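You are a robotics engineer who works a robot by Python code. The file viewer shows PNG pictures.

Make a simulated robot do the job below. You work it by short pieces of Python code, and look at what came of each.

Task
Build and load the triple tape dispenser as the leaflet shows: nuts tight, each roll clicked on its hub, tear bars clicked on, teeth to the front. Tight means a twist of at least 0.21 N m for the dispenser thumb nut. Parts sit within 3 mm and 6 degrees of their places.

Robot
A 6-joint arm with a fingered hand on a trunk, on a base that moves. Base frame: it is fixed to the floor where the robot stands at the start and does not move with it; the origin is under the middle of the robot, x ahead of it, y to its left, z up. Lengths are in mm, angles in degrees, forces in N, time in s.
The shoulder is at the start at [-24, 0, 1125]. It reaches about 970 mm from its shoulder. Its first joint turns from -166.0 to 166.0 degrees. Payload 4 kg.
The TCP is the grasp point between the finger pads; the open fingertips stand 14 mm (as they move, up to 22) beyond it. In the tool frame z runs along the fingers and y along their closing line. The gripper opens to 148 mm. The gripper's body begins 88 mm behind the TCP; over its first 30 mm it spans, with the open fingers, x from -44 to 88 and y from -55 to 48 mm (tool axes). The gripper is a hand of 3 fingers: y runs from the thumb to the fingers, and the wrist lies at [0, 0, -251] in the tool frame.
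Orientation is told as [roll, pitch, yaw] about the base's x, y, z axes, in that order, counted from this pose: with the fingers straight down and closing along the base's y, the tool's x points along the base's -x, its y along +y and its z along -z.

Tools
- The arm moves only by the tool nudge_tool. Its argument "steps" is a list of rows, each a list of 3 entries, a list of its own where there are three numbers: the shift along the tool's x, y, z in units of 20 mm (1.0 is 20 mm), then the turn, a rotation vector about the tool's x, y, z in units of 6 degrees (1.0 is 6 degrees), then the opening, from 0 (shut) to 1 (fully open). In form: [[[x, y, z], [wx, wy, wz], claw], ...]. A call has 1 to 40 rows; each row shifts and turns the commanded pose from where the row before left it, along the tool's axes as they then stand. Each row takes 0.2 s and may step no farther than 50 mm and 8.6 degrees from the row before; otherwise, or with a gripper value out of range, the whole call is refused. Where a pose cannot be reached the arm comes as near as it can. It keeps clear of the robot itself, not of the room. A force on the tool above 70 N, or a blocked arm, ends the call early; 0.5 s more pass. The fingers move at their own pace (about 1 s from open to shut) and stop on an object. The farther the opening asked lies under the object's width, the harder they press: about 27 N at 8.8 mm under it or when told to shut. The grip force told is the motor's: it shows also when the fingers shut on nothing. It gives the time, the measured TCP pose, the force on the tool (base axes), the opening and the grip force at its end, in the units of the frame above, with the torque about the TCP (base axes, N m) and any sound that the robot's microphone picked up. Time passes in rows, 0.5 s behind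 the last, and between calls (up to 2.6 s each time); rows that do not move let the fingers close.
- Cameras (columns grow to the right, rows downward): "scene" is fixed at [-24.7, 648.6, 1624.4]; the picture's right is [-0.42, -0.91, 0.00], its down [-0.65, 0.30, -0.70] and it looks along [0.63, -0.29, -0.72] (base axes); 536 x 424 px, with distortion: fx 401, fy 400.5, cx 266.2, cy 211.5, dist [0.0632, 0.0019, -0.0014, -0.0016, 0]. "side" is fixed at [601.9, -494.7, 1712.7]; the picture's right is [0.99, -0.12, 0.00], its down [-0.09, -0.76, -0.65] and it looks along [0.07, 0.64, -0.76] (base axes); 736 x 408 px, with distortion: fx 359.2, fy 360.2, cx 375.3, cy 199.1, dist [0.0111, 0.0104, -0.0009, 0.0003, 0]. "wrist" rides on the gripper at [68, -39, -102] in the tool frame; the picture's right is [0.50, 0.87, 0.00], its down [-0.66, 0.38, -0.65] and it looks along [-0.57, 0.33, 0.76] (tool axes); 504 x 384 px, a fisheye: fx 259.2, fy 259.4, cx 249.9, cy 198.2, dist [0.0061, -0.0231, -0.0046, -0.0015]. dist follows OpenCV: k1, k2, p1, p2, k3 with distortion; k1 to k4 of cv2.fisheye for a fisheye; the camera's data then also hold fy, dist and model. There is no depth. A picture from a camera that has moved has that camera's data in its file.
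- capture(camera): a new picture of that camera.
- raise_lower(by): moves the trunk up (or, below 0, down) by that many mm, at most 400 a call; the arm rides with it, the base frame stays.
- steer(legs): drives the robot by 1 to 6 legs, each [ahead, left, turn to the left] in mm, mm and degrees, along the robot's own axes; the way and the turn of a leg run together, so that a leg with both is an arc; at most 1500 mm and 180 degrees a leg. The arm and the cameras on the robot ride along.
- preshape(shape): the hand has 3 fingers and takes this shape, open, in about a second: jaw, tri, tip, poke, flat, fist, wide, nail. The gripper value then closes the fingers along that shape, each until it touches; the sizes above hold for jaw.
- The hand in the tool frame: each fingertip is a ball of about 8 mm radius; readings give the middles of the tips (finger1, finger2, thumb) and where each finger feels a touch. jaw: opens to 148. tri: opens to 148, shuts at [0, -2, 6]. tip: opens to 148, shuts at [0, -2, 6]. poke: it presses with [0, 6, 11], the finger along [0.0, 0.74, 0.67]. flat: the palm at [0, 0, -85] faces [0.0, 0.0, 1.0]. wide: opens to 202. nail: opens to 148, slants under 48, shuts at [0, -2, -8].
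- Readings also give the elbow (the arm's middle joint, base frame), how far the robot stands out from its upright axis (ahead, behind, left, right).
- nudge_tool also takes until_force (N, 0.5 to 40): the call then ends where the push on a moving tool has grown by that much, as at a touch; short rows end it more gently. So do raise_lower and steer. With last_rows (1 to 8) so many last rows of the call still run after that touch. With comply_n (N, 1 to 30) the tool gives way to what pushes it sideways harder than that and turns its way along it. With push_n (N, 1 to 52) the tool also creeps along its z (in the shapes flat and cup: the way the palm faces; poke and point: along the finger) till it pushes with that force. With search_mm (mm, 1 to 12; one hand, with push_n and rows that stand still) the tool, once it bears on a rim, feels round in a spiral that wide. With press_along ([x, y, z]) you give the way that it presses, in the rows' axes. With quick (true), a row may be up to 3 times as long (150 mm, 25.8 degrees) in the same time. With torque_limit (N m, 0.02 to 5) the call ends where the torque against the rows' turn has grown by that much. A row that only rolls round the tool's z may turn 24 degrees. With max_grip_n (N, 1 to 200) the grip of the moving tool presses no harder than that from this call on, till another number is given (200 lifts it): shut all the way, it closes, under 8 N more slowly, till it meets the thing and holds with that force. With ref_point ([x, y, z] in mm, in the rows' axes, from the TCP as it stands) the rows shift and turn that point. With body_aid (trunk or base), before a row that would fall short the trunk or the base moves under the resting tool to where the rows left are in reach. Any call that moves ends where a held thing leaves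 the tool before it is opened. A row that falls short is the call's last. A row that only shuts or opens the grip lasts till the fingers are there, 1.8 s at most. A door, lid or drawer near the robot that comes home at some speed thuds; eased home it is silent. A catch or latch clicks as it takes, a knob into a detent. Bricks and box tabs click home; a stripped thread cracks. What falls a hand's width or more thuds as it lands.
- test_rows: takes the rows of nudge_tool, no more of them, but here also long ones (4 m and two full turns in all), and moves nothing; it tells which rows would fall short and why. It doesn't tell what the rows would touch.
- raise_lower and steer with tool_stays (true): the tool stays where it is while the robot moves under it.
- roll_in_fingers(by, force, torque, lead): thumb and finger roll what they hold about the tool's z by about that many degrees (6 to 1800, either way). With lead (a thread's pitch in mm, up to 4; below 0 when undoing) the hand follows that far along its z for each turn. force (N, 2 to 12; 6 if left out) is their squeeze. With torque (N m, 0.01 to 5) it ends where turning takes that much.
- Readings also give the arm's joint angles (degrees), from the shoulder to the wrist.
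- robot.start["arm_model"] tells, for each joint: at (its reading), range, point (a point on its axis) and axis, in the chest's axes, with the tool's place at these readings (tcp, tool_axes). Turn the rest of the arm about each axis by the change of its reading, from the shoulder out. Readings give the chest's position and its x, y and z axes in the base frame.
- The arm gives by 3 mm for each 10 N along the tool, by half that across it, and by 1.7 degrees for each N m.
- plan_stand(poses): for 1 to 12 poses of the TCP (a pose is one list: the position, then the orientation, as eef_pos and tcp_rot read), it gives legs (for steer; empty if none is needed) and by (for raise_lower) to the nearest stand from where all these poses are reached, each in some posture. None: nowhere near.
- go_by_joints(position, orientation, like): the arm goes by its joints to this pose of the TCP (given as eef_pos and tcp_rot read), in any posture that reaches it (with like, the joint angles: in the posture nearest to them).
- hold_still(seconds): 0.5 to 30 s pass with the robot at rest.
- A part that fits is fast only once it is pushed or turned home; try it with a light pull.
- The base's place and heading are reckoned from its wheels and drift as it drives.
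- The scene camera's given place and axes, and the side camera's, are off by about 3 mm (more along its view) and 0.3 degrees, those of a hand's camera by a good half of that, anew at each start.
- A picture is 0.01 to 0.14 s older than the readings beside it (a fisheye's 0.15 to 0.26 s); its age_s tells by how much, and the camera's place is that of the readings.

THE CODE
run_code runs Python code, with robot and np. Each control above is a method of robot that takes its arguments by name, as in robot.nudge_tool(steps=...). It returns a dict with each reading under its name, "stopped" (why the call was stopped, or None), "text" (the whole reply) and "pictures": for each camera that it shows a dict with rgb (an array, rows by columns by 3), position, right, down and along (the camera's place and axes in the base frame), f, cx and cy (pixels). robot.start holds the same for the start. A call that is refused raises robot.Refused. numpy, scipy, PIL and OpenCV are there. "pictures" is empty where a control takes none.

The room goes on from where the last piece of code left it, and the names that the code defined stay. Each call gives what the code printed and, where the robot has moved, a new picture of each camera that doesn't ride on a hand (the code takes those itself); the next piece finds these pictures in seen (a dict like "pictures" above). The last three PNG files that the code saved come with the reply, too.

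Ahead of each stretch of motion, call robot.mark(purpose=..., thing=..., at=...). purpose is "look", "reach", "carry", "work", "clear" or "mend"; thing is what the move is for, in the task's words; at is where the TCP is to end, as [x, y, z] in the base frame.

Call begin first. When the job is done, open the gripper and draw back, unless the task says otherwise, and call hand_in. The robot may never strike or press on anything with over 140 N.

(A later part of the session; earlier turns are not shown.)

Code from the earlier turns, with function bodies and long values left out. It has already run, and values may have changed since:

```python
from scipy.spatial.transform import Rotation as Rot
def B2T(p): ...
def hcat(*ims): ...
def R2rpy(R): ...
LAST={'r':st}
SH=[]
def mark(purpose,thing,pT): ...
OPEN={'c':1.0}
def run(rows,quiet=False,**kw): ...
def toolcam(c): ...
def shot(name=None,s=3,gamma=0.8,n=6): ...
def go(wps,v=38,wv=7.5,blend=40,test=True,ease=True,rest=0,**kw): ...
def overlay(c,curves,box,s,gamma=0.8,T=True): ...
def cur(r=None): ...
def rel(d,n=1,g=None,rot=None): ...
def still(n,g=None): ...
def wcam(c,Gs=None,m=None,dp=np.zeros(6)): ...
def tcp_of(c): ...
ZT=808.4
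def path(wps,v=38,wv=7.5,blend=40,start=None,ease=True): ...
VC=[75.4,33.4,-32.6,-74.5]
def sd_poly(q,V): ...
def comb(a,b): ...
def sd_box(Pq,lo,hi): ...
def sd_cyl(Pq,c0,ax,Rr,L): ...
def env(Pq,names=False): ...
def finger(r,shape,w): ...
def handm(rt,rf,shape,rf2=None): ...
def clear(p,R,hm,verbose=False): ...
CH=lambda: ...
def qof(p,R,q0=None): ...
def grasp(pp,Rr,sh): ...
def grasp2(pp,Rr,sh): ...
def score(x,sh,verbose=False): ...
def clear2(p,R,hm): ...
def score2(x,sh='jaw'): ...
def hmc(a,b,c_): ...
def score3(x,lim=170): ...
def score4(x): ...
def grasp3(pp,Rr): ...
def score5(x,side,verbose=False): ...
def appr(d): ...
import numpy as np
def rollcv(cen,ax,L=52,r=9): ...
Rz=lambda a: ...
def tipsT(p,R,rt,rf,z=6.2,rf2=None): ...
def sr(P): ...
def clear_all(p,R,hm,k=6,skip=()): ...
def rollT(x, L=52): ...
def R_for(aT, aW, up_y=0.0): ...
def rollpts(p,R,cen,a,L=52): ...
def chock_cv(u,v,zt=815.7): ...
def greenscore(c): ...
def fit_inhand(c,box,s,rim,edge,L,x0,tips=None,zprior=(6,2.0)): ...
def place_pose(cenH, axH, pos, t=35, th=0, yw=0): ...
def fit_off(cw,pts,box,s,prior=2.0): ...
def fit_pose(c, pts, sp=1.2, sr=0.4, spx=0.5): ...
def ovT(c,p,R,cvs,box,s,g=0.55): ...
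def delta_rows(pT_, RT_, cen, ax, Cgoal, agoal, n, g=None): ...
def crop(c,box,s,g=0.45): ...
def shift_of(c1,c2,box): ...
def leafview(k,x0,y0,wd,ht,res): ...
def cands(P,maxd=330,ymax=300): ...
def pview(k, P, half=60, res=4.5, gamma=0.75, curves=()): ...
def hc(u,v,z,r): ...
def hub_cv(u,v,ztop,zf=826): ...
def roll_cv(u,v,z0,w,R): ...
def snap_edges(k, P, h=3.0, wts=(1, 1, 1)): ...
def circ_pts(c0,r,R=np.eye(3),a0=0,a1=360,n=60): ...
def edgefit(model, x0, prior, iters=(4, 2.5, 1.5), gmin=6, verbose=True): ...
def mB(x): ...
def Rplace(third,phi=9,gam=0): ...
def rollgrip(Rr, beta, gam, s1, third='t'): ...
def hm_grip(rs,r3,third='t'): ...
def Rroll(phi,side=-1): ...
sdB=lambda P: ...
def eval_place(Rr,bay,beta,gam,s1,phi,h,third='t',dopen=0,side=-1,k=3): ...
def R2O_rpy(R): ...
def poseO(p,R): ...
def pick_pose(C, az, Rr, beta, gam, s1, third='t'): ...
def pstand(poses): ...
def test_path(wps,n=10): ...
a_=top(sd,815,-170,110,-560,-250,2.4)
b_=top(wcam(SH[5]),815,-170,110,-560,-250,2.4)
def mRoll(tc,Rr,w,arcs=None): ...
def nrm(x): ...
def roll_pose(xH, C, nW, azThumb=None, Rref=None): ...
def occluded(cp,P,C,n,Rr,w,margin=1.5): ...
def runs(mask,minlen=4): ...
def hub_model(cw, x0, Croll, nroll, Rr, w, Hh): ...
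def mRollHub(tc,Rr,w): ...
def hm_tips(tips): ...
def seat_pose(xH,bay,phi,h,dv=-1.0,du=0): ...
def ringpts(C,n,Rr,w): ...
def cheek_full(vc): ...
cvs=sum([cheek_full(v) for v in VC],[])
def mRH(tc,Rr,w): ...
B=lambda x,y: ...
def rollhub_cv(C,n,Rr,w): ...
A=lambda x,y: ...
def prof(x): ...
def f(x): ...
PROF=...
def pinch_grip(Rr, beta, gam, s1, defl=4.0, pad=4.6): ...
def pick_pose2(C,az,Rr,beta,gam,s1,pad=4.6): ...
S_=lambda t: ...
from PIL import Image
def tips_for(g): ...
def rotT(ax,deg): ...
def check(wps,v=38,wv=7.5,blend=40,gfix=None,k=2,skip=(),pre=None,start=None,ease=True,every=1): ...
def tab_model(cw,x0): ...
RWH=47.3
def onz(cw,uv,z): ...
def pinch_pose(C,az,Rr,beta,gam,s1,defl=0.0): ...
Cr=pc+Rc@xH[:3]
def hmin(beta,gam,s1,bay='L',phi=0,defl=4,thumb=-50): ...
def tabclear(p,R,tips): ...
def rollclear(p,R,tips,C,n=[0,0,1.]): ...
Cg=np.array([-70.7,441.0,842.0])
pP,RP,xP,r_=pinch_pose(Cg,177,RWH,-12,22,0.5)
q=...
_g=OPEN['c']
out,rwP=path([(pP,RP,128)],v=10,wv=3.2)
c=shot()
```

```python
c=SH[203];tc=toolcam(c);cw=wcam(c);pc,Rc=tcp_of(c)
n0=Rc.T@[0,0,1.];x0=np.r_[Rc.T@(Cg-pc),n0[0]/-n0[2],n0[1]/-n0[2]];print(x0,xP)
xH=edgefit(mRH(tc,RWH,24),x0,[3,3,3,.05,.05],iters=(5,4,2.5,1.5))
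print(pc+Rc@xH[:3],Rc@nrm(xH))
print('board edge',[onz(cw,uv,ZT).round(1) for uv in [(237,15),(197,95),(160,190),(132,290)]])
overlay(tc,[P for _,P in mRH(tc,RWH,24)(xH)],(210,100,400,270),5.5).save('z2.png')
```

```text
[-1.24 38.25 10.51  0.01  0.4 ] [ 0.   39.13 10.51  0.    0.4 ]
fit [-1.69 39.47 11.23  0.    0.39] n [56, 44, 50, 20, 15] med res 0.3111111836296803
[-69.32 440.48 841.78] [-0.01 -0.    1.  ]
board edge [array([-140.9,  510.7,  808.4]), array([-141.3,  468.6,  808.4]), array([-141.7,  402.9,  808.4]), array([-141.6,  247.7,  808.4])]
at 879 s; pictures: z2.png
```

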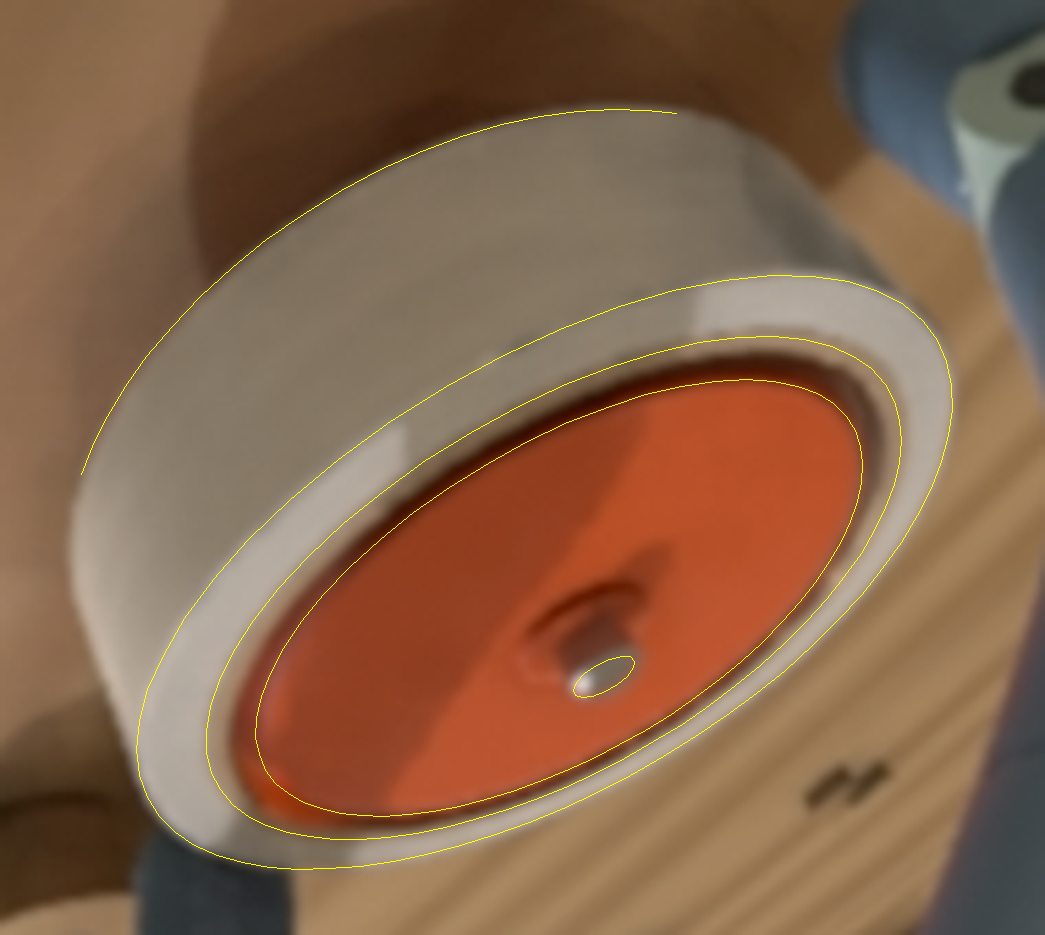

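```python
Rn=cur()[1]
r=run(rel(Rn@[-1.4,1.0,0.3],1,g=128)+still(3,0),max_grip_n=7)
c=shot();tc=toolcam(c);pc,Rc=tcp_of(c)
xH=edgefit(mRH(tc,RWH,24),xH+[1.4,-1.5,0,0,0],[3,3,3,.05,.05],iters=(5,4,2.5,1.5))
print(pc+Rc@xH[:3],Rc@nrm(xH))
overlay(tc,[P for _,P in mRH(tc,RWH,24)(xH)],(0,0,504,384),2.2).save('z2.png')
```

```text
t 884.9 T pos [-108.8  443.3  837.9] rpy [ 22.    0.2 -93. ] F(T) [ 2.  -0.6  0.6] M(T) [-0.06 -0.05  0.04] w 88.4 grip 6.8 stop: None
   tips [[50.5, 27.2, 6.1], [-48.1, 26.5, 6.3], [-0.3, -48.1, 6.6]] q [-60.4, 32.5, 0.0, 134.7, -96.1, 25.6, 154.4] {'mean force': [1.73, 0.45, 1.75], 'touch': [[44.2, 28.5, 7.0], [-46.0, 28.2, 8.7], None], "joints allow a turn about the tool's z of": [20.0, -320.0], 'stops so far': 1}
shot 204 6 cam [209.4 560.7 918.3]
fit [-1.37 36.95 10.84  0.    0.4 ] n [57, 40, 56, 20, 14] med res 0.3214993098453259
[-70.3  439.67 841.61] [-0. -0.  1.]
at 887 s; pictures: scene, side, z2.png
```

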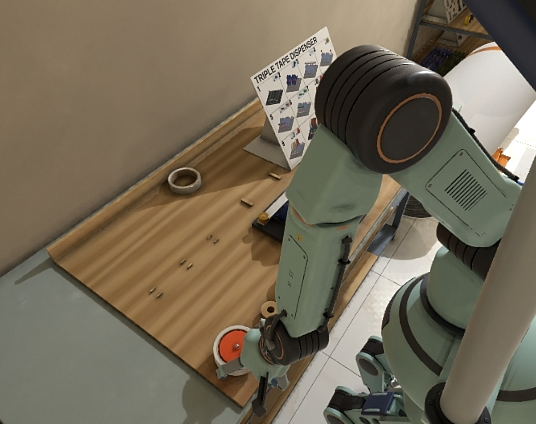

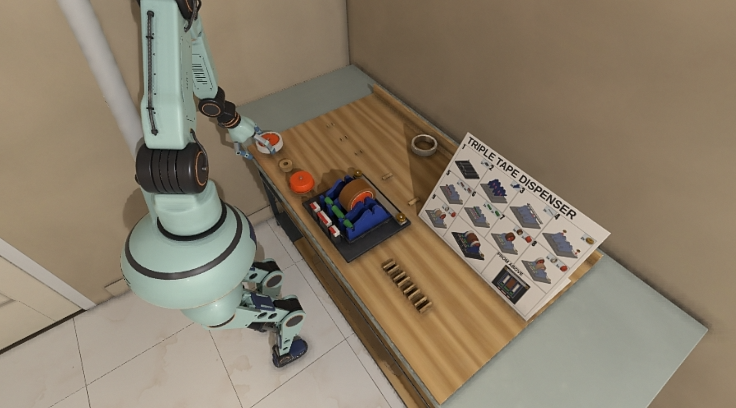

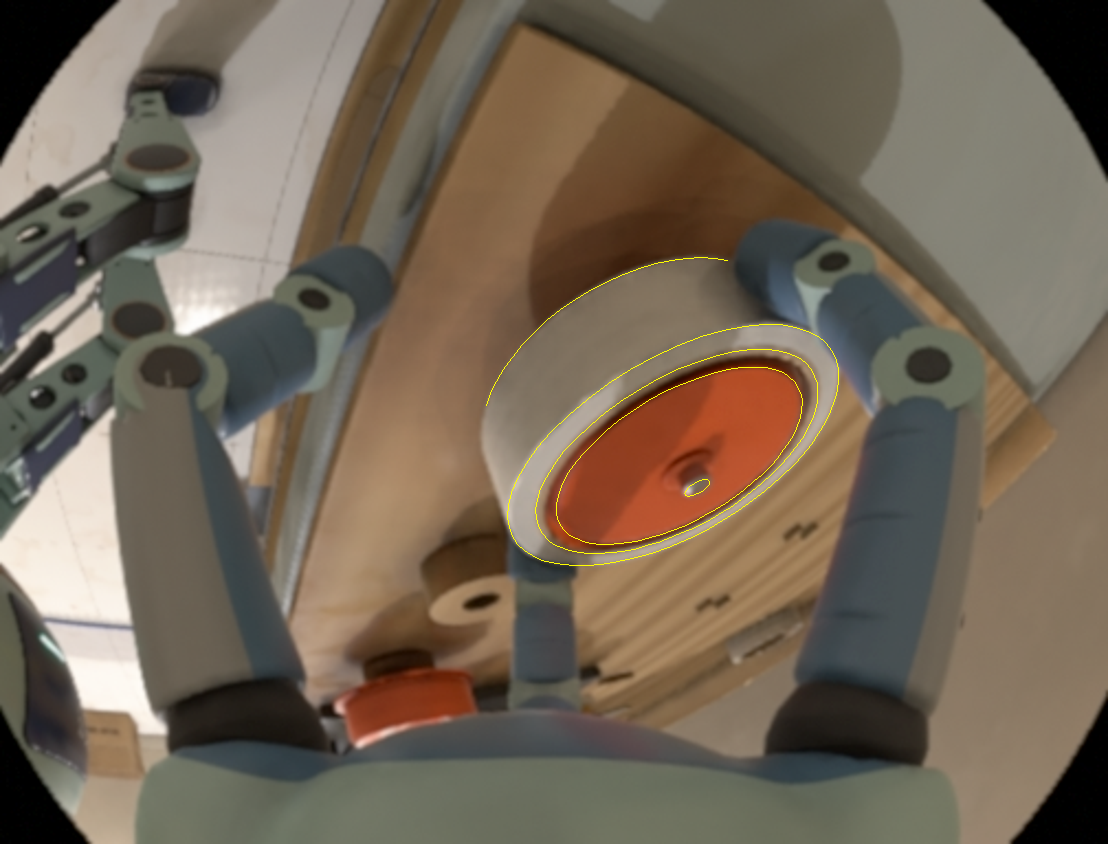

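```python
p,R=cur()
pS,RS=seat_pose(xH,'L',0,4)
mark('carry','white tape roll on its hub',pS)
r=run(rel([0.6,0,4],1)+rel([0,0,10],2),until_force=6)
if not r['stopped']:
    r=run(rel([2,0,30],3)+still(2),max_grip_n=12)
c=shot();tc=toolcam(c);pc,Rc=tcp_of(c)
xH=edgefit(mRH(tc,RWH,24),xH+[0,-3,0,0,0],[3,3,3,.05,.05],iters=(5,4,2.5,1.5))
print(pc+Rc@xH[:3],Rc@nrm(xH))
overlay(tc,[P for _,P in mRH(tc,RWH,24)(xH)],(0,0,504,384),2.2).save('z2.png')
```

```text
t 888.8 T pos [-108.5  442.9  850.1] rpy [ 21.9   0.3 -93. ] F(T) [-0.5  0.7 -1.3] M(T) [0.01 0.04 0.  ] w 87.1 grip 7.2 stop: None
   tips [[50.2, 24.9, 6.1], [-46.3, 22.1, 5.8], [-0.3, -48.1, 6.6]] q [-60.4, 30.3, 0.0, 135.0, -92.2, 25.3, 150.0] {'touch': [[44.5, 25.9, 6.7], [-46.4, 25.5, 10.3], None], "joints allow a turn about the tool's z of": [20.0, -320.0], 'stops so far': 1}
t 890.1 T pos [-107.1  443.   879.9] rpy [ 21.9   0.3 -93. ] F(T) [ 0.2 -0.  -1.2] M(T) [ 0.02  0.02 -0.01] w 80.3 grip 12.0 stop: None
   tips [[48.8, 21.8, 5.8], [-47.8, 21.7, 5.9], [0.2, -41.8, 4.6]] q [-60.9, 25.3, 0.0, 135.3, -81.8, 25.7, 139.0] {'mean force': [-0.09, 0.11, -1.27], 'touch': [[43.5, 22.0, 5.9], [-46.2, 24.0, 12.1], None], "joints allow a turn about the tool's z of": [30.0, -310.0], 'stops so far': 1}
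shot 205 6 cam [209.3 561.6 959.6]
fit [-0.88 32.22 12.85 -0.01  0.54] n [27, 39, 43, 19, 14] med res 0.4390281641234106
[-72.6  440.36 879.76] [ 0.11 -0.02  0.99]
at 892 s; pictures: scene, side, z2.png
```

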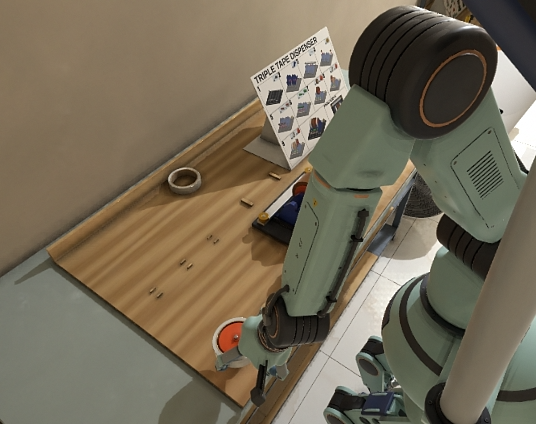

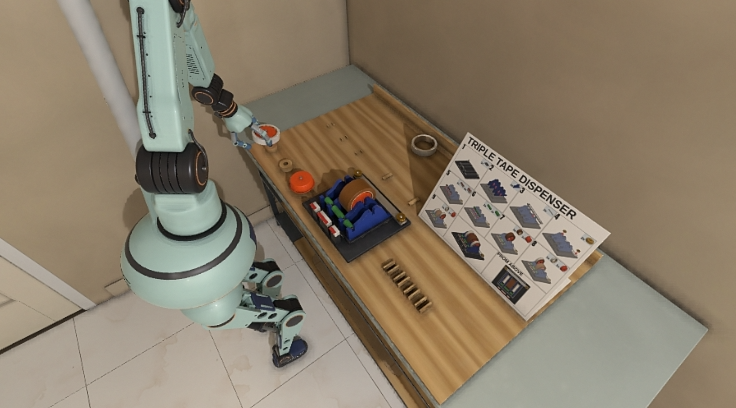

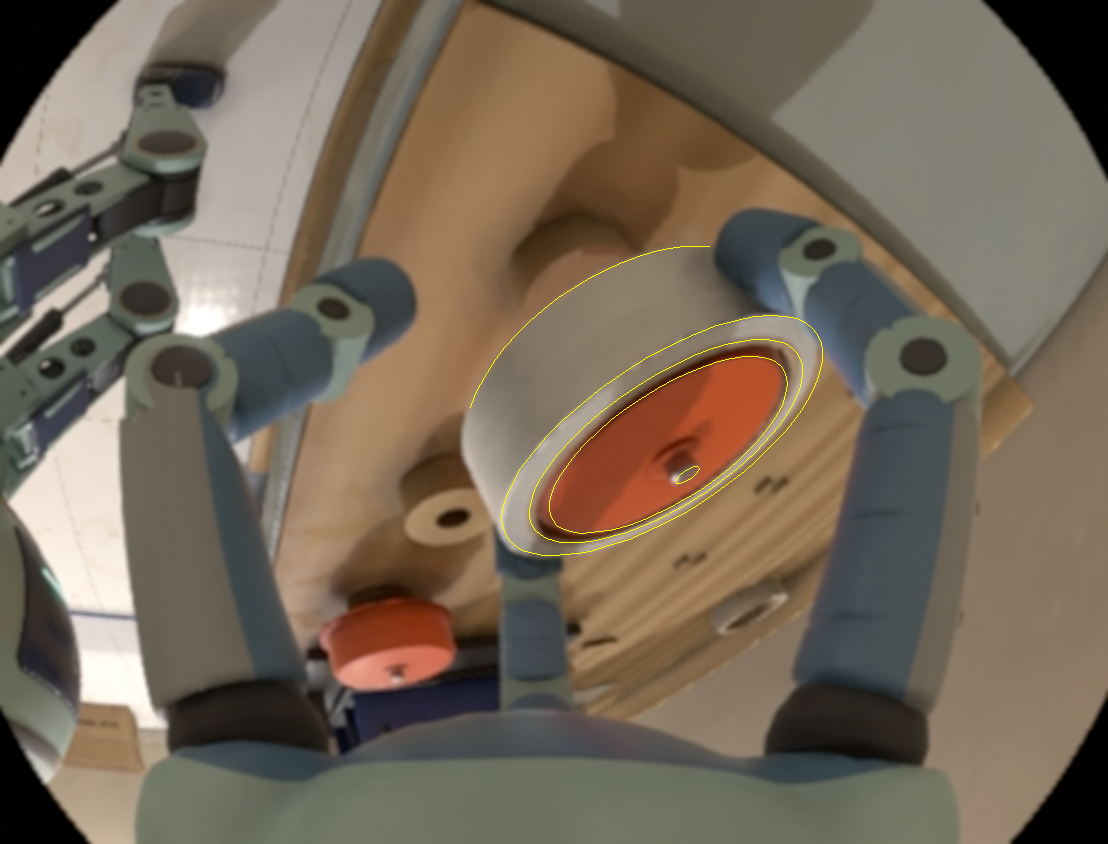

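```python
xH=edgefit(mRH(tc,RWH,24),xH+[0,-0.5,0.5,0,0],[3,3,3,.05,.05],iters=(3,2.5,1.5,1.5))
c2=shot();tc2=toolcam(c2);print(c2['r']['time'] if 'time' in c2['r'] else '')
xH2=edgefit(mRH(tc2,RWH,24),xH,[3,3,3,.05,.05],iters=(4,2.5,1.5,1.5))
print(np.degrees(np.arctan(xH[4])),np.degrees(np.arctan(xH2[4])))
hcat([overlay(tc,[P for _,P in mRH(tc,RWH,24)(xH)],(200,90,390,270),3.6),overlay(tc2,[P for _,P in mRH(tc2,RWH,24)(xH2)],(200,90,390,270),3.6)]).save('z2.png')
```

```text
fit [-1.55 31.07 12.45  0.    0.57] n [56, 42, 34, 20, 16] med res 0.2950160697905721
shot 206 6 cam [209.3 561.6 959.6]
890.1
fit [-1.48 31.1  12.41  0.    0.57] n [54, 39, 32, 20, 16] med res 0.2673594228183873
29.763420272993102 29.8923800582334
Traceback (most recent call last):
  File "code408", line 5, in <module>
    hcat([overlay(tc,[P for _,P in mRH(tc,RWH,24)(xH)],(200,90,390,270),3.6),overlay(tc2,[P for _,P in mRH(tc2,RWH,24)(xH2)],(200,90,390,270),3.6)]).save('z2.png')
    ~~~~^^^^^^^^^^^^^^^^^^^^^^^^^^^^^^^^^^^^^^^^^^^^^^^^^^^^^^^^^^^^^^^^^^^^^^^^^^^^^^^^^^^^^^^^^^^^^^^^^^^^^^^^^^^^^^^^^^^^^^^^^^^^^^^^^^^^^^^^^^^^
  File "code5", line 19, in hcat
    o=Image.new('RGB',(sum(i.width for i in ims),max(i.height for i in ims)));x=0
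                       ~~~^^^^^^^^^^^^^^^^^^^^^^
  File "code5", line 19, in <genexpr>
    o=Image.new('RGB',(sum(i.width for i in ims),max(i.height for i in ims)));x=0
                           ^^^^^^^
AttributeError: 'list' object has no attribute 'width'
at 896 s; pictures: none, as the robot has not moved
```

```python
xH=xH2;tipsH=LAST['r']['fingertips'];hmH=hm_tips(tipsH)
def roll_clear(p,R,xH,k=1):
    P=ringpts(p+R@xH[:3],R@nrm(xH),RWH,26);o=env(P,True)
    o['hubR']=sd_cyl(P,np.array([-73.9,200.3,835]),np.array([0,0,1.]),41,52)
    return sorted((round(float(np.min(d)),1),n_) for n_,d in o.items())[:k]
def checkH(wps,v=36,wv=7.5,blend=40,**kw):
    out,rw=path(wps,v,wv,blend,**kw);q=None
    for i,o in enumerate(out):
        qn=qof(o[0],o[1],q)[0];dq=0 if q is None else np.abs(qn-q).max();q=qn
        print(i,(o[0]+o[1]@xH[:3]).round(0),(o[1]@nrm(xH)).round(2),q.round(0),int(dq),clear_all(o[0],o[1],hmH,1),roll_clear(o[0],o[1],xH))
    print(robot.test_rows(steps=rw[:40])['text'].split('\n')[0]);return out,rw
pHov,RHov=seat_pose(xH,'L',0,75)
print(pHov,R2rpy(RHov),qof(pHov,RHov,[38,47,99,48,91,19])[0])
for h in (30,20,10,5,0):
    p_,R_=seat_pose(xH,'L',0,h);print(h,clear_all(p_,R_,hmH,3))
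p,R=cur()
o_,r_=checkH([(pHov+[0,25,25],RHov,0),(pHov,RHov,0)],wv=6)
```

```text
[ 16.46  58.13 995.15] [-60.11   0.04 179.93] [ 36.09  35.25 103.81  46.12  86.59  24.2 ]
30 [(10.9, 'b4', 'brown'), (13.3, 'a4', 'brown'), (23.8, 'palm', 'brown')]
20 [(5.4, 'b4', 'brown'), (7.8, 'a4', 'brown'), (15.8, 'palm', 'brown')]
10 [(0.1, 'b5', 'brown'), (3.0, 'a5', 'brown'), (9.2, 'palm', 'brown')]
5 [(-2.1, 'b5', 'brown'), (0.9, 'a5', 'brown'), (6.7, 'palm', 'brown')]
0 [(-3.9, 'b5', 'brown'), (-0.9, 'a5', 'brown'), (5.0, 'palm', 'brown')]
0 [-70. 429. 883.] [ 0.17 -0.05  0.98] [-58.  24. 137. -81.  23. 139.] 0 [(48.7, 't0', 'table')] [(53.3, 'table')]
1 [-65. 409. 888.] [ 0.21 -0.11  0.97] [-53.  20. 138. -79.  18. 135.] 5 [(58.1, 't0', 'table')] [(55.2, 'table')]
2 [-59. 389. 893.] [ 0.26 -0.18  0.95] [-48.  17. 140. -71.  13. 127.] 8 [(67.7, 't0', 'table')] [(56.9, 'table')]
3 [-54. 369. 897.] [ 0.29 -0.25  0.92] [-42.  15. 141. -52.   9. 107.] 20 [(77.5, 't0', 'table')] [(58.7, 'table')]
4 [-49. 350. 902.] [ 0.33 -0.32  0.89] [-36.  13. 141. -12.   8.  66.] 40 [(81.9, 'b0', 'table')] [(60.6, 'table')]
5 [-44. 330. 907.] [ 0.35 -0.39  0.85] [-29.  11. 141.  22.  11.  31.] 34 [(85.9, 'b0', 'table')] [(55.5, 'hubR')]
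6 [-39. 311. 912.] [ 0.37 -0.46  0.81] [-23.  10. 140.  36.  16.  16.] 15 [(90.3, 'b0', 'table')] [(42.3, 'hubR')]
7 [-35. 293. 917.] [ 0.38 -0.53  0.76] [-17.  10. 139.  42.  22.   9.] 6 [(94.9, 'b0', 'table')] [(32.3, 'hubR')]
8 [-30. 274. 922.] [ 0.38 -0.59  0.71] [-11.  10. 138.  44.  28.   6.] 6 [(99.8, 'b0', 'table')] [(27.1, 'hubR')]
9 [-26. 256. 927.] [ 0.38 -0.66  0.65] [ -5.  10. 136.  45.  34.   5.] 6 [(105.1, 'b0', 'table')] [(26.0, 'hubR')]
10 [-22. 237. 932.] [ 0.37 -0.71  0.59] [  0.  11. 134.  46.  40.   5.] 5 [(110.8, 'b0', 'table')] [(28.0, 'hubR')]
11 [-18. 220. 937.] [ 0.36 -0.77  0.53] [  5.  13. 132.  46.  46.   5.] 5 [(104.2, 'b9', 'cheek75')] [(31.6, 'hubR')]
12 [-14. 202. 942.] [ 0.34 -0.82  0.47] [ 10.  15. 129.  45.  51.   6.] 5 [(95.8, 'b9', 'cheek75')] [(37.0, 'hubR')]
13 [-10. 184. 948.] [ 0.31 -0.86  0.4 ] [ 14.  16. 126.  45.  57.   8.] 5 [(90.1, 'b7', 'cheek75')] [(43.9, 'hubR')]
14 [ -6. 167. 953.] [ 0.27 -0.9   0.34] [ 18.  19. 124.  45.  62.  10.] 5 [(84.6, 'b4', 'cheek75')] [(52.8, 'hubR')]
15 [ -2. 150. 959.] [ 0.23 -0.93  0.27] [ 22.  21. 120.  45.  67.  12.] 5 [(80.8, 'b4', 'cheek75')] [(44.8, 'cheek75')]
16 [  2. 134. 965.] [ 0.19 -0.96  0.21] [ 25.  23. 117.  45.  72.  15.] 4 [(79.6, 'b2', 'cheek75')] [(34.5, 'cheek75')]
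17 [  5. 117. 971.] [ 0.14 -0.98  0.14] [ 28.  25. 114.  46.  76.  18.] 4 [(76.0, 'b9', 'brown')] [(28.3, 'cheek75')]
18 [ 11.  96. 979.] [ 0.08 -0.99  0.08] [ 31.  28. 110.  46.  81.  21.] 4 [(73.2, 'b6', 'brown')] [(29.9, 'cheek75')]
19 [ 14.  77. 980.] [ 0.02 -1.    0.02] [ 34.  31. 107.  47.  85.  24.] 3 [(67.3, 'b4', 'brown')] [(30.3, 'cheek75')]
20 [ 15.  63. 972.] [ 0. -1.  0.] [ 35.  33. 105.  47.  87.  25.] 2 [(55.9, 'b4', 'brown')] [(22.1, 'cheek75')]
21 [ 15.  53. 962.] [ 0. -1.  0.] [ 36.  35. 104.  46.  87.  24.] 1 [(44.8, 'b2', 'brown')] [(12.7, 'cheek33')]
every row is in reach
at 898 s; pictures: scene, side
```

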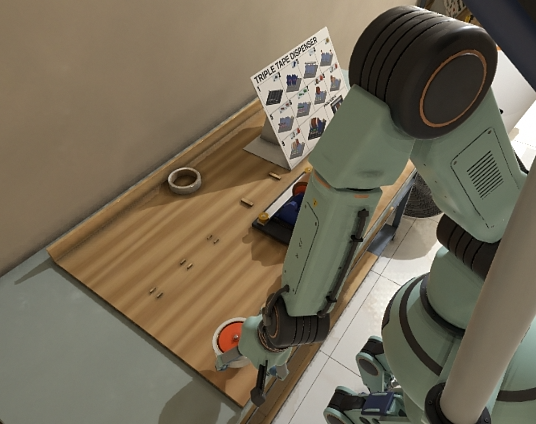

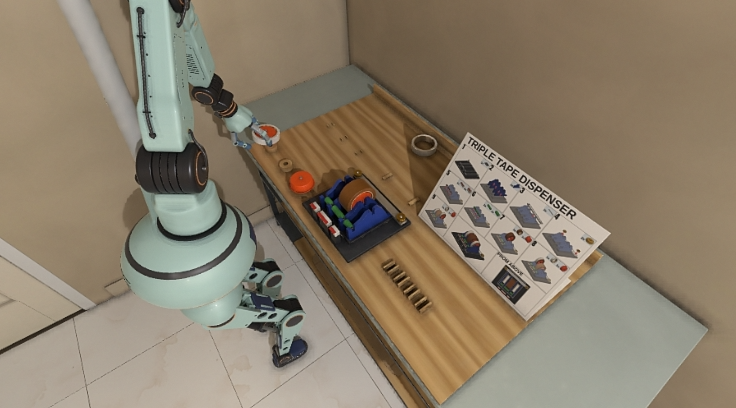

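```python
from scipy.spatial.transform import Slerp
sl_=Slerp([0,1],Rot.from_matrix([R,RHov]))
Rm1=sl_([0.3]).as_matrix()[0];Rm2=sl_([0.65]).as_matrix()[0]
wps=[(np.array([10,370,950.]),Rm1,0),(np.array([40,220,1005.]),Rm2,0),(pHov+[0,22,25],RHov,0),(pHov,RHov,0)]
o_,r_=checkH(wps,v=30,wv=6,blend=60)
```

```text
0 [-63. 432. 885.] [ 0.17 -0.05  0.98] [-58.  23. 135. -79.  23. 135.] 0 [(51.3, 't0', 'table')] [(55.9, 'table')]
1 [-44. 418. 895.] [ 0.22 -0.11  0.97] [-51.  20. 135. -69.  18. 124.] 11 [(65.5, 't0', 'table')] [(62.5, 'table')]
2 [-25. 404. 905.] [ 0.26 -0.18  0.95] [-45.  18. 133. -51.  15. 105.] 19 [(79.9, 't0', 'table')] [(69.0, 'table')]
3 [ -6. 390. 914.] [ 0.29 -0.25  0.92] [-40.  16. 131. -26.  15.  79.] 25 [(94.5, 't0', 'table')] [(75.5, 'table')]
4 [ 11. 376. 923.] [ 0.33 -0.33  0.89] [-34.  15. 129.  -3.  17.  56.] 22 [(102.7, 'b0', 'table')] [(81.3, 'table')]
5 [ 24. 360. 931.] [ 0.35 -0.4   0.85] [-29.  15. 127.  12.  21.  41.] 15 [(110.0, 'b0', 'table')] [(86.7, 'table')]
6 [ 34. 341. 939.] [ 0.37 -0.46  0.8 ] [-23.  14. 125.  22.  26.  31.] 9 [(117.1, 'b0', 'table')] [(91.8, 'table')]
7 [ 41. 321. 946.] [ 0.38 -0.53  0.76] [-18.  14. 124.  29.  31.  25.] 6 [(123.9, 'b0', 'table')] [(96.5, 'table')]
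8 [ 45. 299. 952.] [ 0.38 -0.6   0.7 ] [-13.  14. 123.  33.  36.  21.] 5 [(130.4, 'b0', 'table')] [(97.0, 'hubR')]
9 [ 47. 277. 958.] [ 0.38 -0.66  0.65] [ -8.  14. 121.  37.  42.  19.] 5 [(136.6, 'b0', 'table')] [(93.1, 'hubR')]
10 [ 50. 256. 964.] [ 0.37 -0.72  0.59] [ -3.  15. 120.  39.  47.  17.] 5 [(135.8, 'b9', 'cheek75')] [(92.0, 'hubR')]
11 [ 50. 235. 969.] [ 0.36 -0.77  0.52] [  2.  16. 118.  41.  52.  17.] 5 [(124.2, 'b9', 'cheek75')] [(92.1, 'hubR')]
12 [ 50. 215. 973.] [ 0.33 -0.82  0.46] [  7.  17. 117.  42.  57.  17.] 4 [(114.3, 'b9', 'cheek75')] [(92.8, 'hubR')]
13 [ 48. 195. 976.] [ 0.3  -0.87  0.4 ] [ 11.  19. 115.  43.  62.  17.] 4 [(104.9, 'b5', 'cheek75')] [(88.7, 'cheek75')]
14 [ 44. 175. 979.] [ 0.27 -0.91  0.33] [ 15.  20. 114.  44.  67.  18.] 4 [(96.2, 'b4', 'cheek75')] [(73.4, 'cheek75')]
15 [ 39. 154. 980.] [ 0.23 -0.94  0.26] [ 19.  22. 113.  45.  71.  19.] 4 [(89.6, 'b4', 'cheek75')] [(59.1, 'cheek75')]
16 [ 33. 135. 982.] [ 0.18 -0.96  0.2 ] [ 23.  24. 111.  46.  75.  20.] 3 [(83.3, 'b9', 'brown')] [(47.0, 'cheek75')]
17 [ 26. 109. 983.] [ 0.13 -0.98  0.13] [ 28.  26. 110.  46.  79.  21.] 4 [(75.5, 'b9', 'brown')] [(36.4, 'cheek75')]
18 [ 20.  86. 983.] [ 0.07 -0.99  0.07] [ 31.  29. 108.  46.  83.  23.] 3 [(69.4, 'b5', 'brown')] [(32.8, 'cheek75')]
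19 [ 16.  72. 979.] [ 0.01 -1.    0.01] [ 34.  32. 106.  47.  86.  25.] 2 [(64.2, 'b4', 'brown')] [(29.5, 'cheek75')]
20 [ 15.  61. 971.] [ 0. -1.  0.] [ 35.  34. 105.  47.  87.  25.] 2 [(54.4, 'b3', 'brown')] [(21.1, 'cheek75')]
21 [ 15.  53. 962.] [ 0. -1.  0.] [ 36.  35. 104.  46.  87.  24.] 1 [(44.8, 'b2', 'brown')] [(12.7, 'cheek33')]
every row is in reach
at 901 s; pictures: scene, side
```

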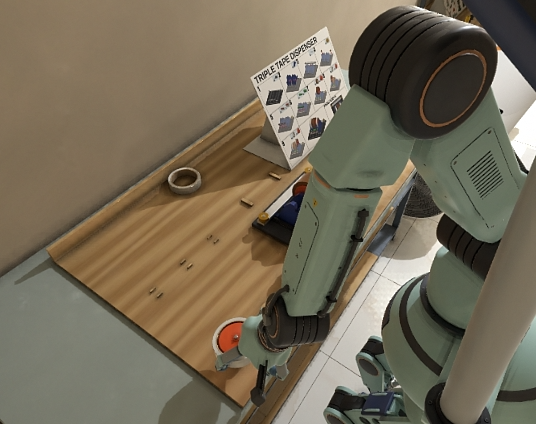

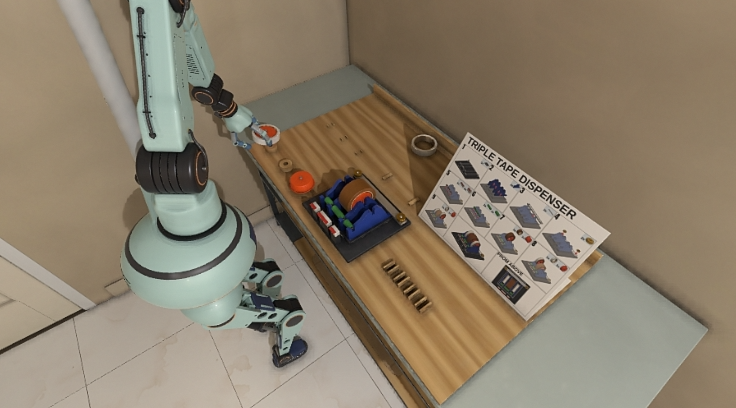

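```python
c2=shot();tc2=toolcam(c2)
xH2=edgefit(mRH(tc2,RWH,24),xH,[3,3,3,.05,.05],iters=(4,2.5,1.5,1.5));print('gamma',np.degrees(np.arctan(xH2[4])))
assert abs(xH2[4]-xH[4])<0.08
xH=xH2
pHov,RHov=seat_pose(xH,'L',0,80)
p,R=cur();sl_=Slerp([0,1],Rot.from_matrix([R,RHov]))
Rm1=sl_([0.24]).as_matrix()[0];Rm2=sl_([0.65]).as_matrix()[0]
wps=[(np.array([35,380,945.]),Rm1,0),(np.array([48,220,1005.]),Rm2,0),(pHov+[0,22,20],RHov,0),(pHov,RHov,0)]
r=go(wps,v=26,wv=5.5,blend=60,rest=3)
c=shot();tc=toolcam(c);pc,Rc=tcp_of(c);print(cur()[0]-pHov)
xH2=edgefit(mRH(tc,RWH,24),xH,[3,3,3,.05,.05],iters=(7,5,4,2.5,1.5));print('gamma',np.degrees(np.arctan(xH2[4])))
print(pc+Rc@xH2[:3],Rc@nrm(xH2))
overlay(tc,[P for _,P in mRH(tc,RWH,24)(xH2)],(0,0,504,384),2.4).save('z2.png')
```

```text
shot 207 6 cam [209.3 561.6 959.6]
fit [-1.51 31.13 12.46  0.    0.58] n [55, 41, 31, 20, 16] med res 0.2711362891367679
gamma 29.920493009955358
t 912.3 T pos [  16.5   57.4 1002.6] rpy [-59.5   0.  179.6] F(T) [-0.5  0.3 -1. ] M(T) [-0.04 -0.    0.01] w 80.0 grip 11.9 stop: None
   tips [[48.8, 21.8, 5.8], [-47.8, 21.7, 5.9], [0.2, -41.8, 4.6]] q [36.2, 33.9, 0.0, 104.2, 46.0, 86.7, 25.0] {'mean force': [-0.05, -0.04, -1.29], 'touch': [[43.8, 22.4, 6.3], [-45.7, 23.3, 11.9], None], "joints allow a turn about the tool's z of": [140.0, -190.0], 'stops so far': 1}
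shot 208 6 cam [ 699.2  237.8 1088.9]
[-0.   -0.69  2.37]
fit [-2.1  32.62 13.39  0.03  0.6 ] n [29, 37, 43, 17, 9] med res 0.4984490365527767
gamma 30.828271662855677
[ 14.28  52.34 967.85] [ 0.02 -1.   -0.01]
at 915 s; pictures: scene, side, z2.png
```

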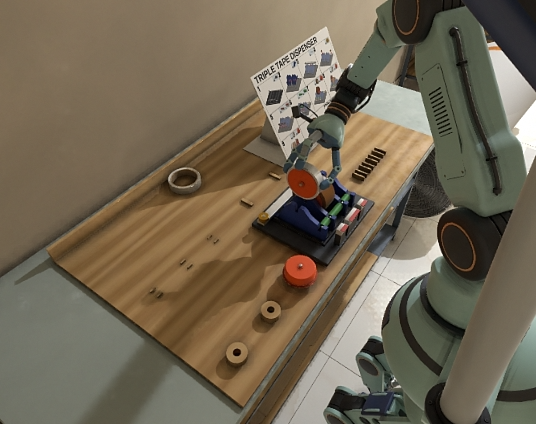

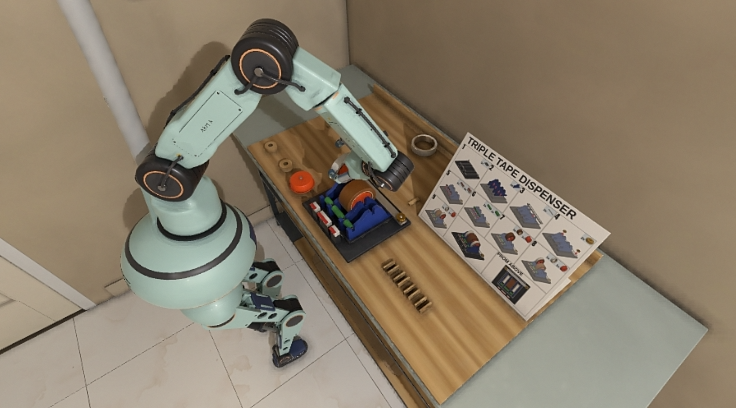

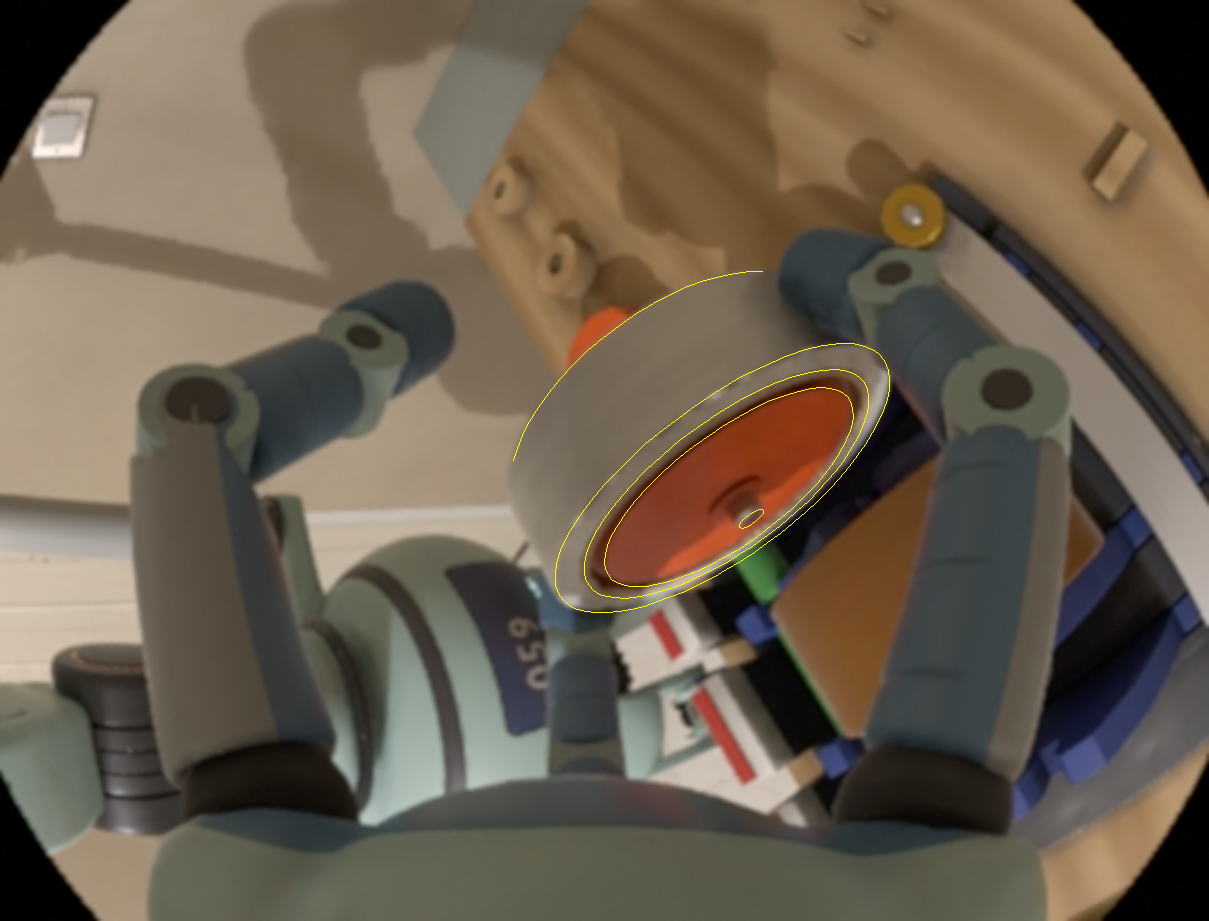

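```python
c=SH[208];tc=toolcam(c);pc,Rc=tcp_of(c)
xa=edgefit(mRH(tc,RWH,24),xH,[3,3,3,.05,.05],iters=(2.5,2,1.5,1.5));print('gamma',np.degrees(np.arctan(xa[4])))
print(pc+Rc@xa[:3],Rc@nrm(xa))
print(shift_of(SH[207],SH[208],(270,180,340,235)))
print(PROF)
cvs=sum([cheek_full(v) for v in VC],[])
cvs=[np.vstack([np.linspace(a,b,6) for a,b in zip(k[:-1],k[1:])]) for k in cvs]
a_=overlay(tc,[P for _,P in mRH(tc,RWH,24)(xa)],(200,90,390,270),4,gamma=0.6)
b_=ovT(c,pc,Rc,cvs+[circ_pts([95,115,852.5],10)],(280,60,504,360),3.6,g=0.5)
hcat(a_,b_).save('z2.png')
```

```text
fit [-2.53 32.82 13.99  0.03  0.57] n [22, 32, 41, 17, 9] med res 0.5079246473803986
gamma 29.847042388977783
[ 13.85  52.77 967.37] [ 0.02 -1.    0.01]
Traceback (most recent call last):
  File "code412", line 4, in <module>
    print(shift_of(SH[207],SH[208],(270,180,340,235)))
          ~~~~~~~~^^^^^^^^^^^^^^^^^^^^^^^^^^^^^^^^^^^
  File "code333", line 8, in shift_of
    cc,W=cv2.findTransformECC(g(c1),g(c2),W,cv2.MOTION_TRANSLATION,(3,100,1e-6),None,1);return W[:,2].round(2),round(cc,3)
         ~~~~~~~~~~~~~~~~~~~~^^^^^^^^^^^^^^^^^^^^^^^^^^^^^^^^^^^^^^^^^^^^^^^^^^^^^^^^^^
cv2.error: OpenCV(4.12.0) /io/opencv/modules/video/src/ecc.cpp:574: error: (-7:Iterations do not converge) NaN encountered. in function 'findTransformECC'
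at 915 s; pictures: none, as the robot has not moved
```

```python
print(PROF)
cvs=sum([cheek_full(v) for v in VC],[])
cvs=[np.vstack([np.linspace(a,b,6) for a,b in zip(k[:-1],k[1:])]) for k in cvs]
a_=overlay(tc,[P for _,P in mRH(tc,RWH,24)(xa)],(200,90,390,270),4,gamma=0.6)
a2=overlay(tc,[],(200,90,390,270),4,gamma=0.6)
hcat(a_,a2).save('z1.png')
ovT(c,pc,Rc,cvs+[circ_pts([95,115,852.5],10)],(280,60,504,360),4.5,g=0.5).save('z2.png')
```

```text
[[-71.8  850.  ]
 [-71.8  874.1 ]
 [-62.   874.1 ]
 [-58.7  869.5 ]
 [-58.7  857.2 ]
 [-50.1  857.2 ]
 [-50.1  869.5 ]
 [-46.8  874.1 ]
 [-24.   883.5 ]
 [ -5.1  903.  ]
 [  6.6  903.  ]
 [ 10.85 898.2 ]
 [ 10.85 883.2 ]
 [ 19.35 883.2 ]
 [ 19.35 898.2 ]
 [ 23.6  903.  ]
 [ 35.3  903.  ]
 [ 50.   885.  ]
 [ 62.   858.  ]
 [ 70.   835.  ]]
at 915 s; pictures: z1.png, z2.png
```

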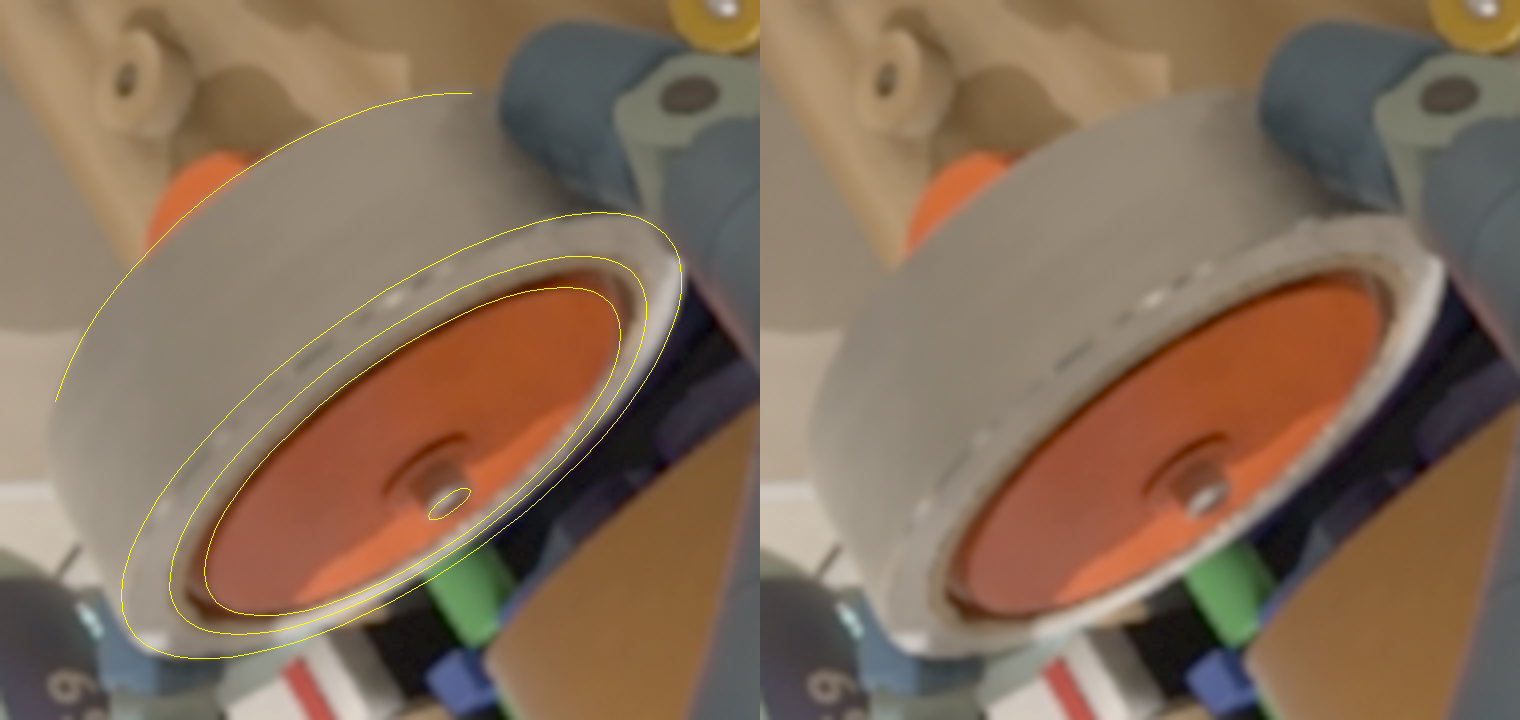

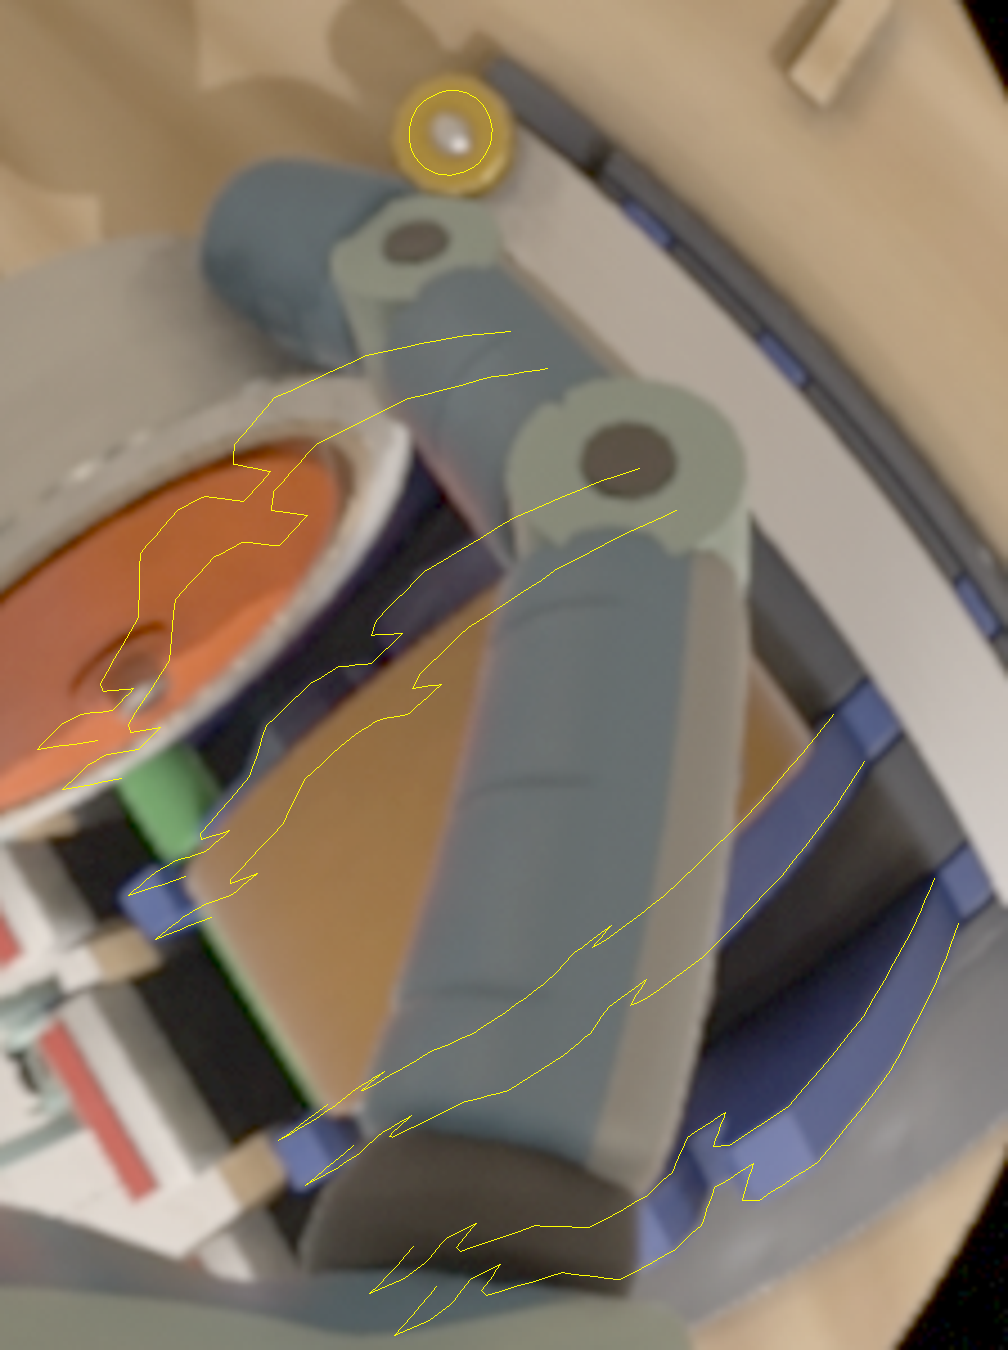

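```python
def redcam(c):
    tc=dict(toolcam(c));a=np.asarray(c['rgb']).astype(float)
    red=np.clip((a[...,0]-a[...,1])*2.0,0,255)
    tc['rgb']=np.repeat(red[...,None],3,2).astype(np.uint8);return tc
ims=[]
for i in (207,208):
    tc_=toolcam(SH[i]);ims.append(overlay(tc_,[P for _,P in mRH(tc_,RWH,24)(xH)],(225,135,385,265),4.7,gamma=0.6))
hcat(*ims).save('z2.png')
```

```text
at 915 s; pictures: z2.png
```

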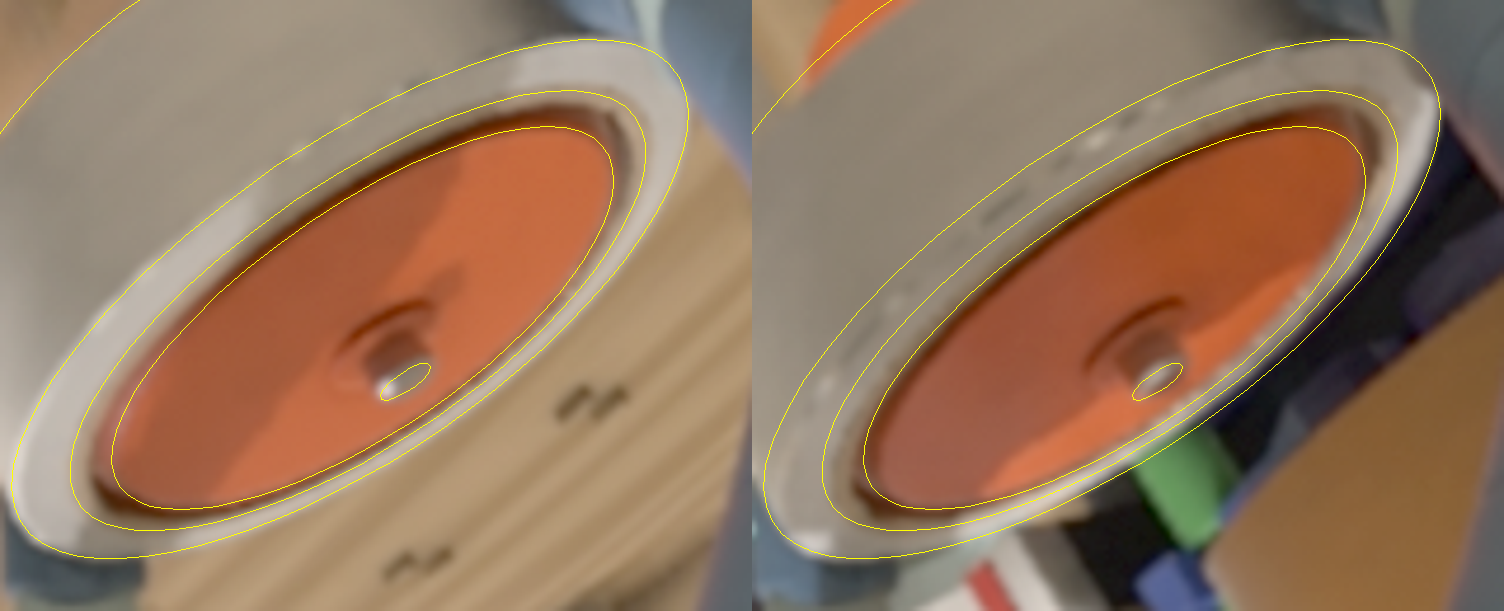

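```python
def chromacam(c):
    tc=dict(toolcam(c));a=np.asarray(c['rgb']).astype(float)+3
    ch=np.clip((a[...,0]-a[...,1])/(a[...,0]+a[...,1])*500,0,255)
    tc['rgb']=np.repeat(ch[...,None],3,2);return tc
def mRH2(c,Rr=RWH,w=24,rr=37.6):
    tc=toolcam(c);tr=chromacam(c)
    def model(x):
        n=nrm(x);e1=np.cross([0,1.,0],n);e1/=np.linalg.norm(e1);Rm=np.c_[e1,np.cross(n,e1),n]
        top_=x[:3]+n*w/2;bot=x[:3]-n*w/2
        d=Rm.T@(tc['position']-x[:3]);az=np.degrees(np.arctan2(d[1],d[0]))
        L=[(tr,circ_pts(top_,rr,Rm,az-75,az+75,40)),(tr,circ_pts(top_,35.6,Rm,az+100,az+260,40)),(tc,circ_pts(top_,Rr,Rm,az+75,az+285,50)),(tc,circ_pts(bot,Rr,Rm,az-50,az+40,24))]
        return [(k,B2T(P)) for k,P in L]
    return model
ims=[];XX=[]
for i in (204,207,208):
    x_=edgefit(mRH2(SH[i]),xH if i>204 else np.array([-1.37,36.95,10.84,0,0.4]),[3,3,3,.05,.08],iters=(3,2.5,2,1.5),gmin=4);XX.append(x_);print(np.degrees(np.arctan(x_[3:])))
    ims.append(overlay(toolcam(SH[i]),[P for _,P in mRH2(SH[i])(x_)],(200,100,385,270),4,gamma=0.6))
hcat(*ims[1:]).save('z2.png')
Image.fromarray(chromacam(SH[208])['rgb'].astype(np.uint8)).crop((200,100,385,270)).resize((740,680)).save('z1.png')
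```

```text
fit [-1.05 36.95 10.53  0.01  0.4 ] n [40, 34, 49, 24] med res 0.25465969145868916
[ 0.42 21.66]
fit [-1.18 31.   11.85  0.01  0.58] n [40, 40, 50, 24] med res 0.2719674115111231
[ 0.49 30.13]
fit [-1.27 31.33 12.53  0.01  0.64] n [39, 40, 47, 23] med res 0.270185249129296
[ 0.7  32.49]
at 915 s; pictures: z2.png, z1.png
```

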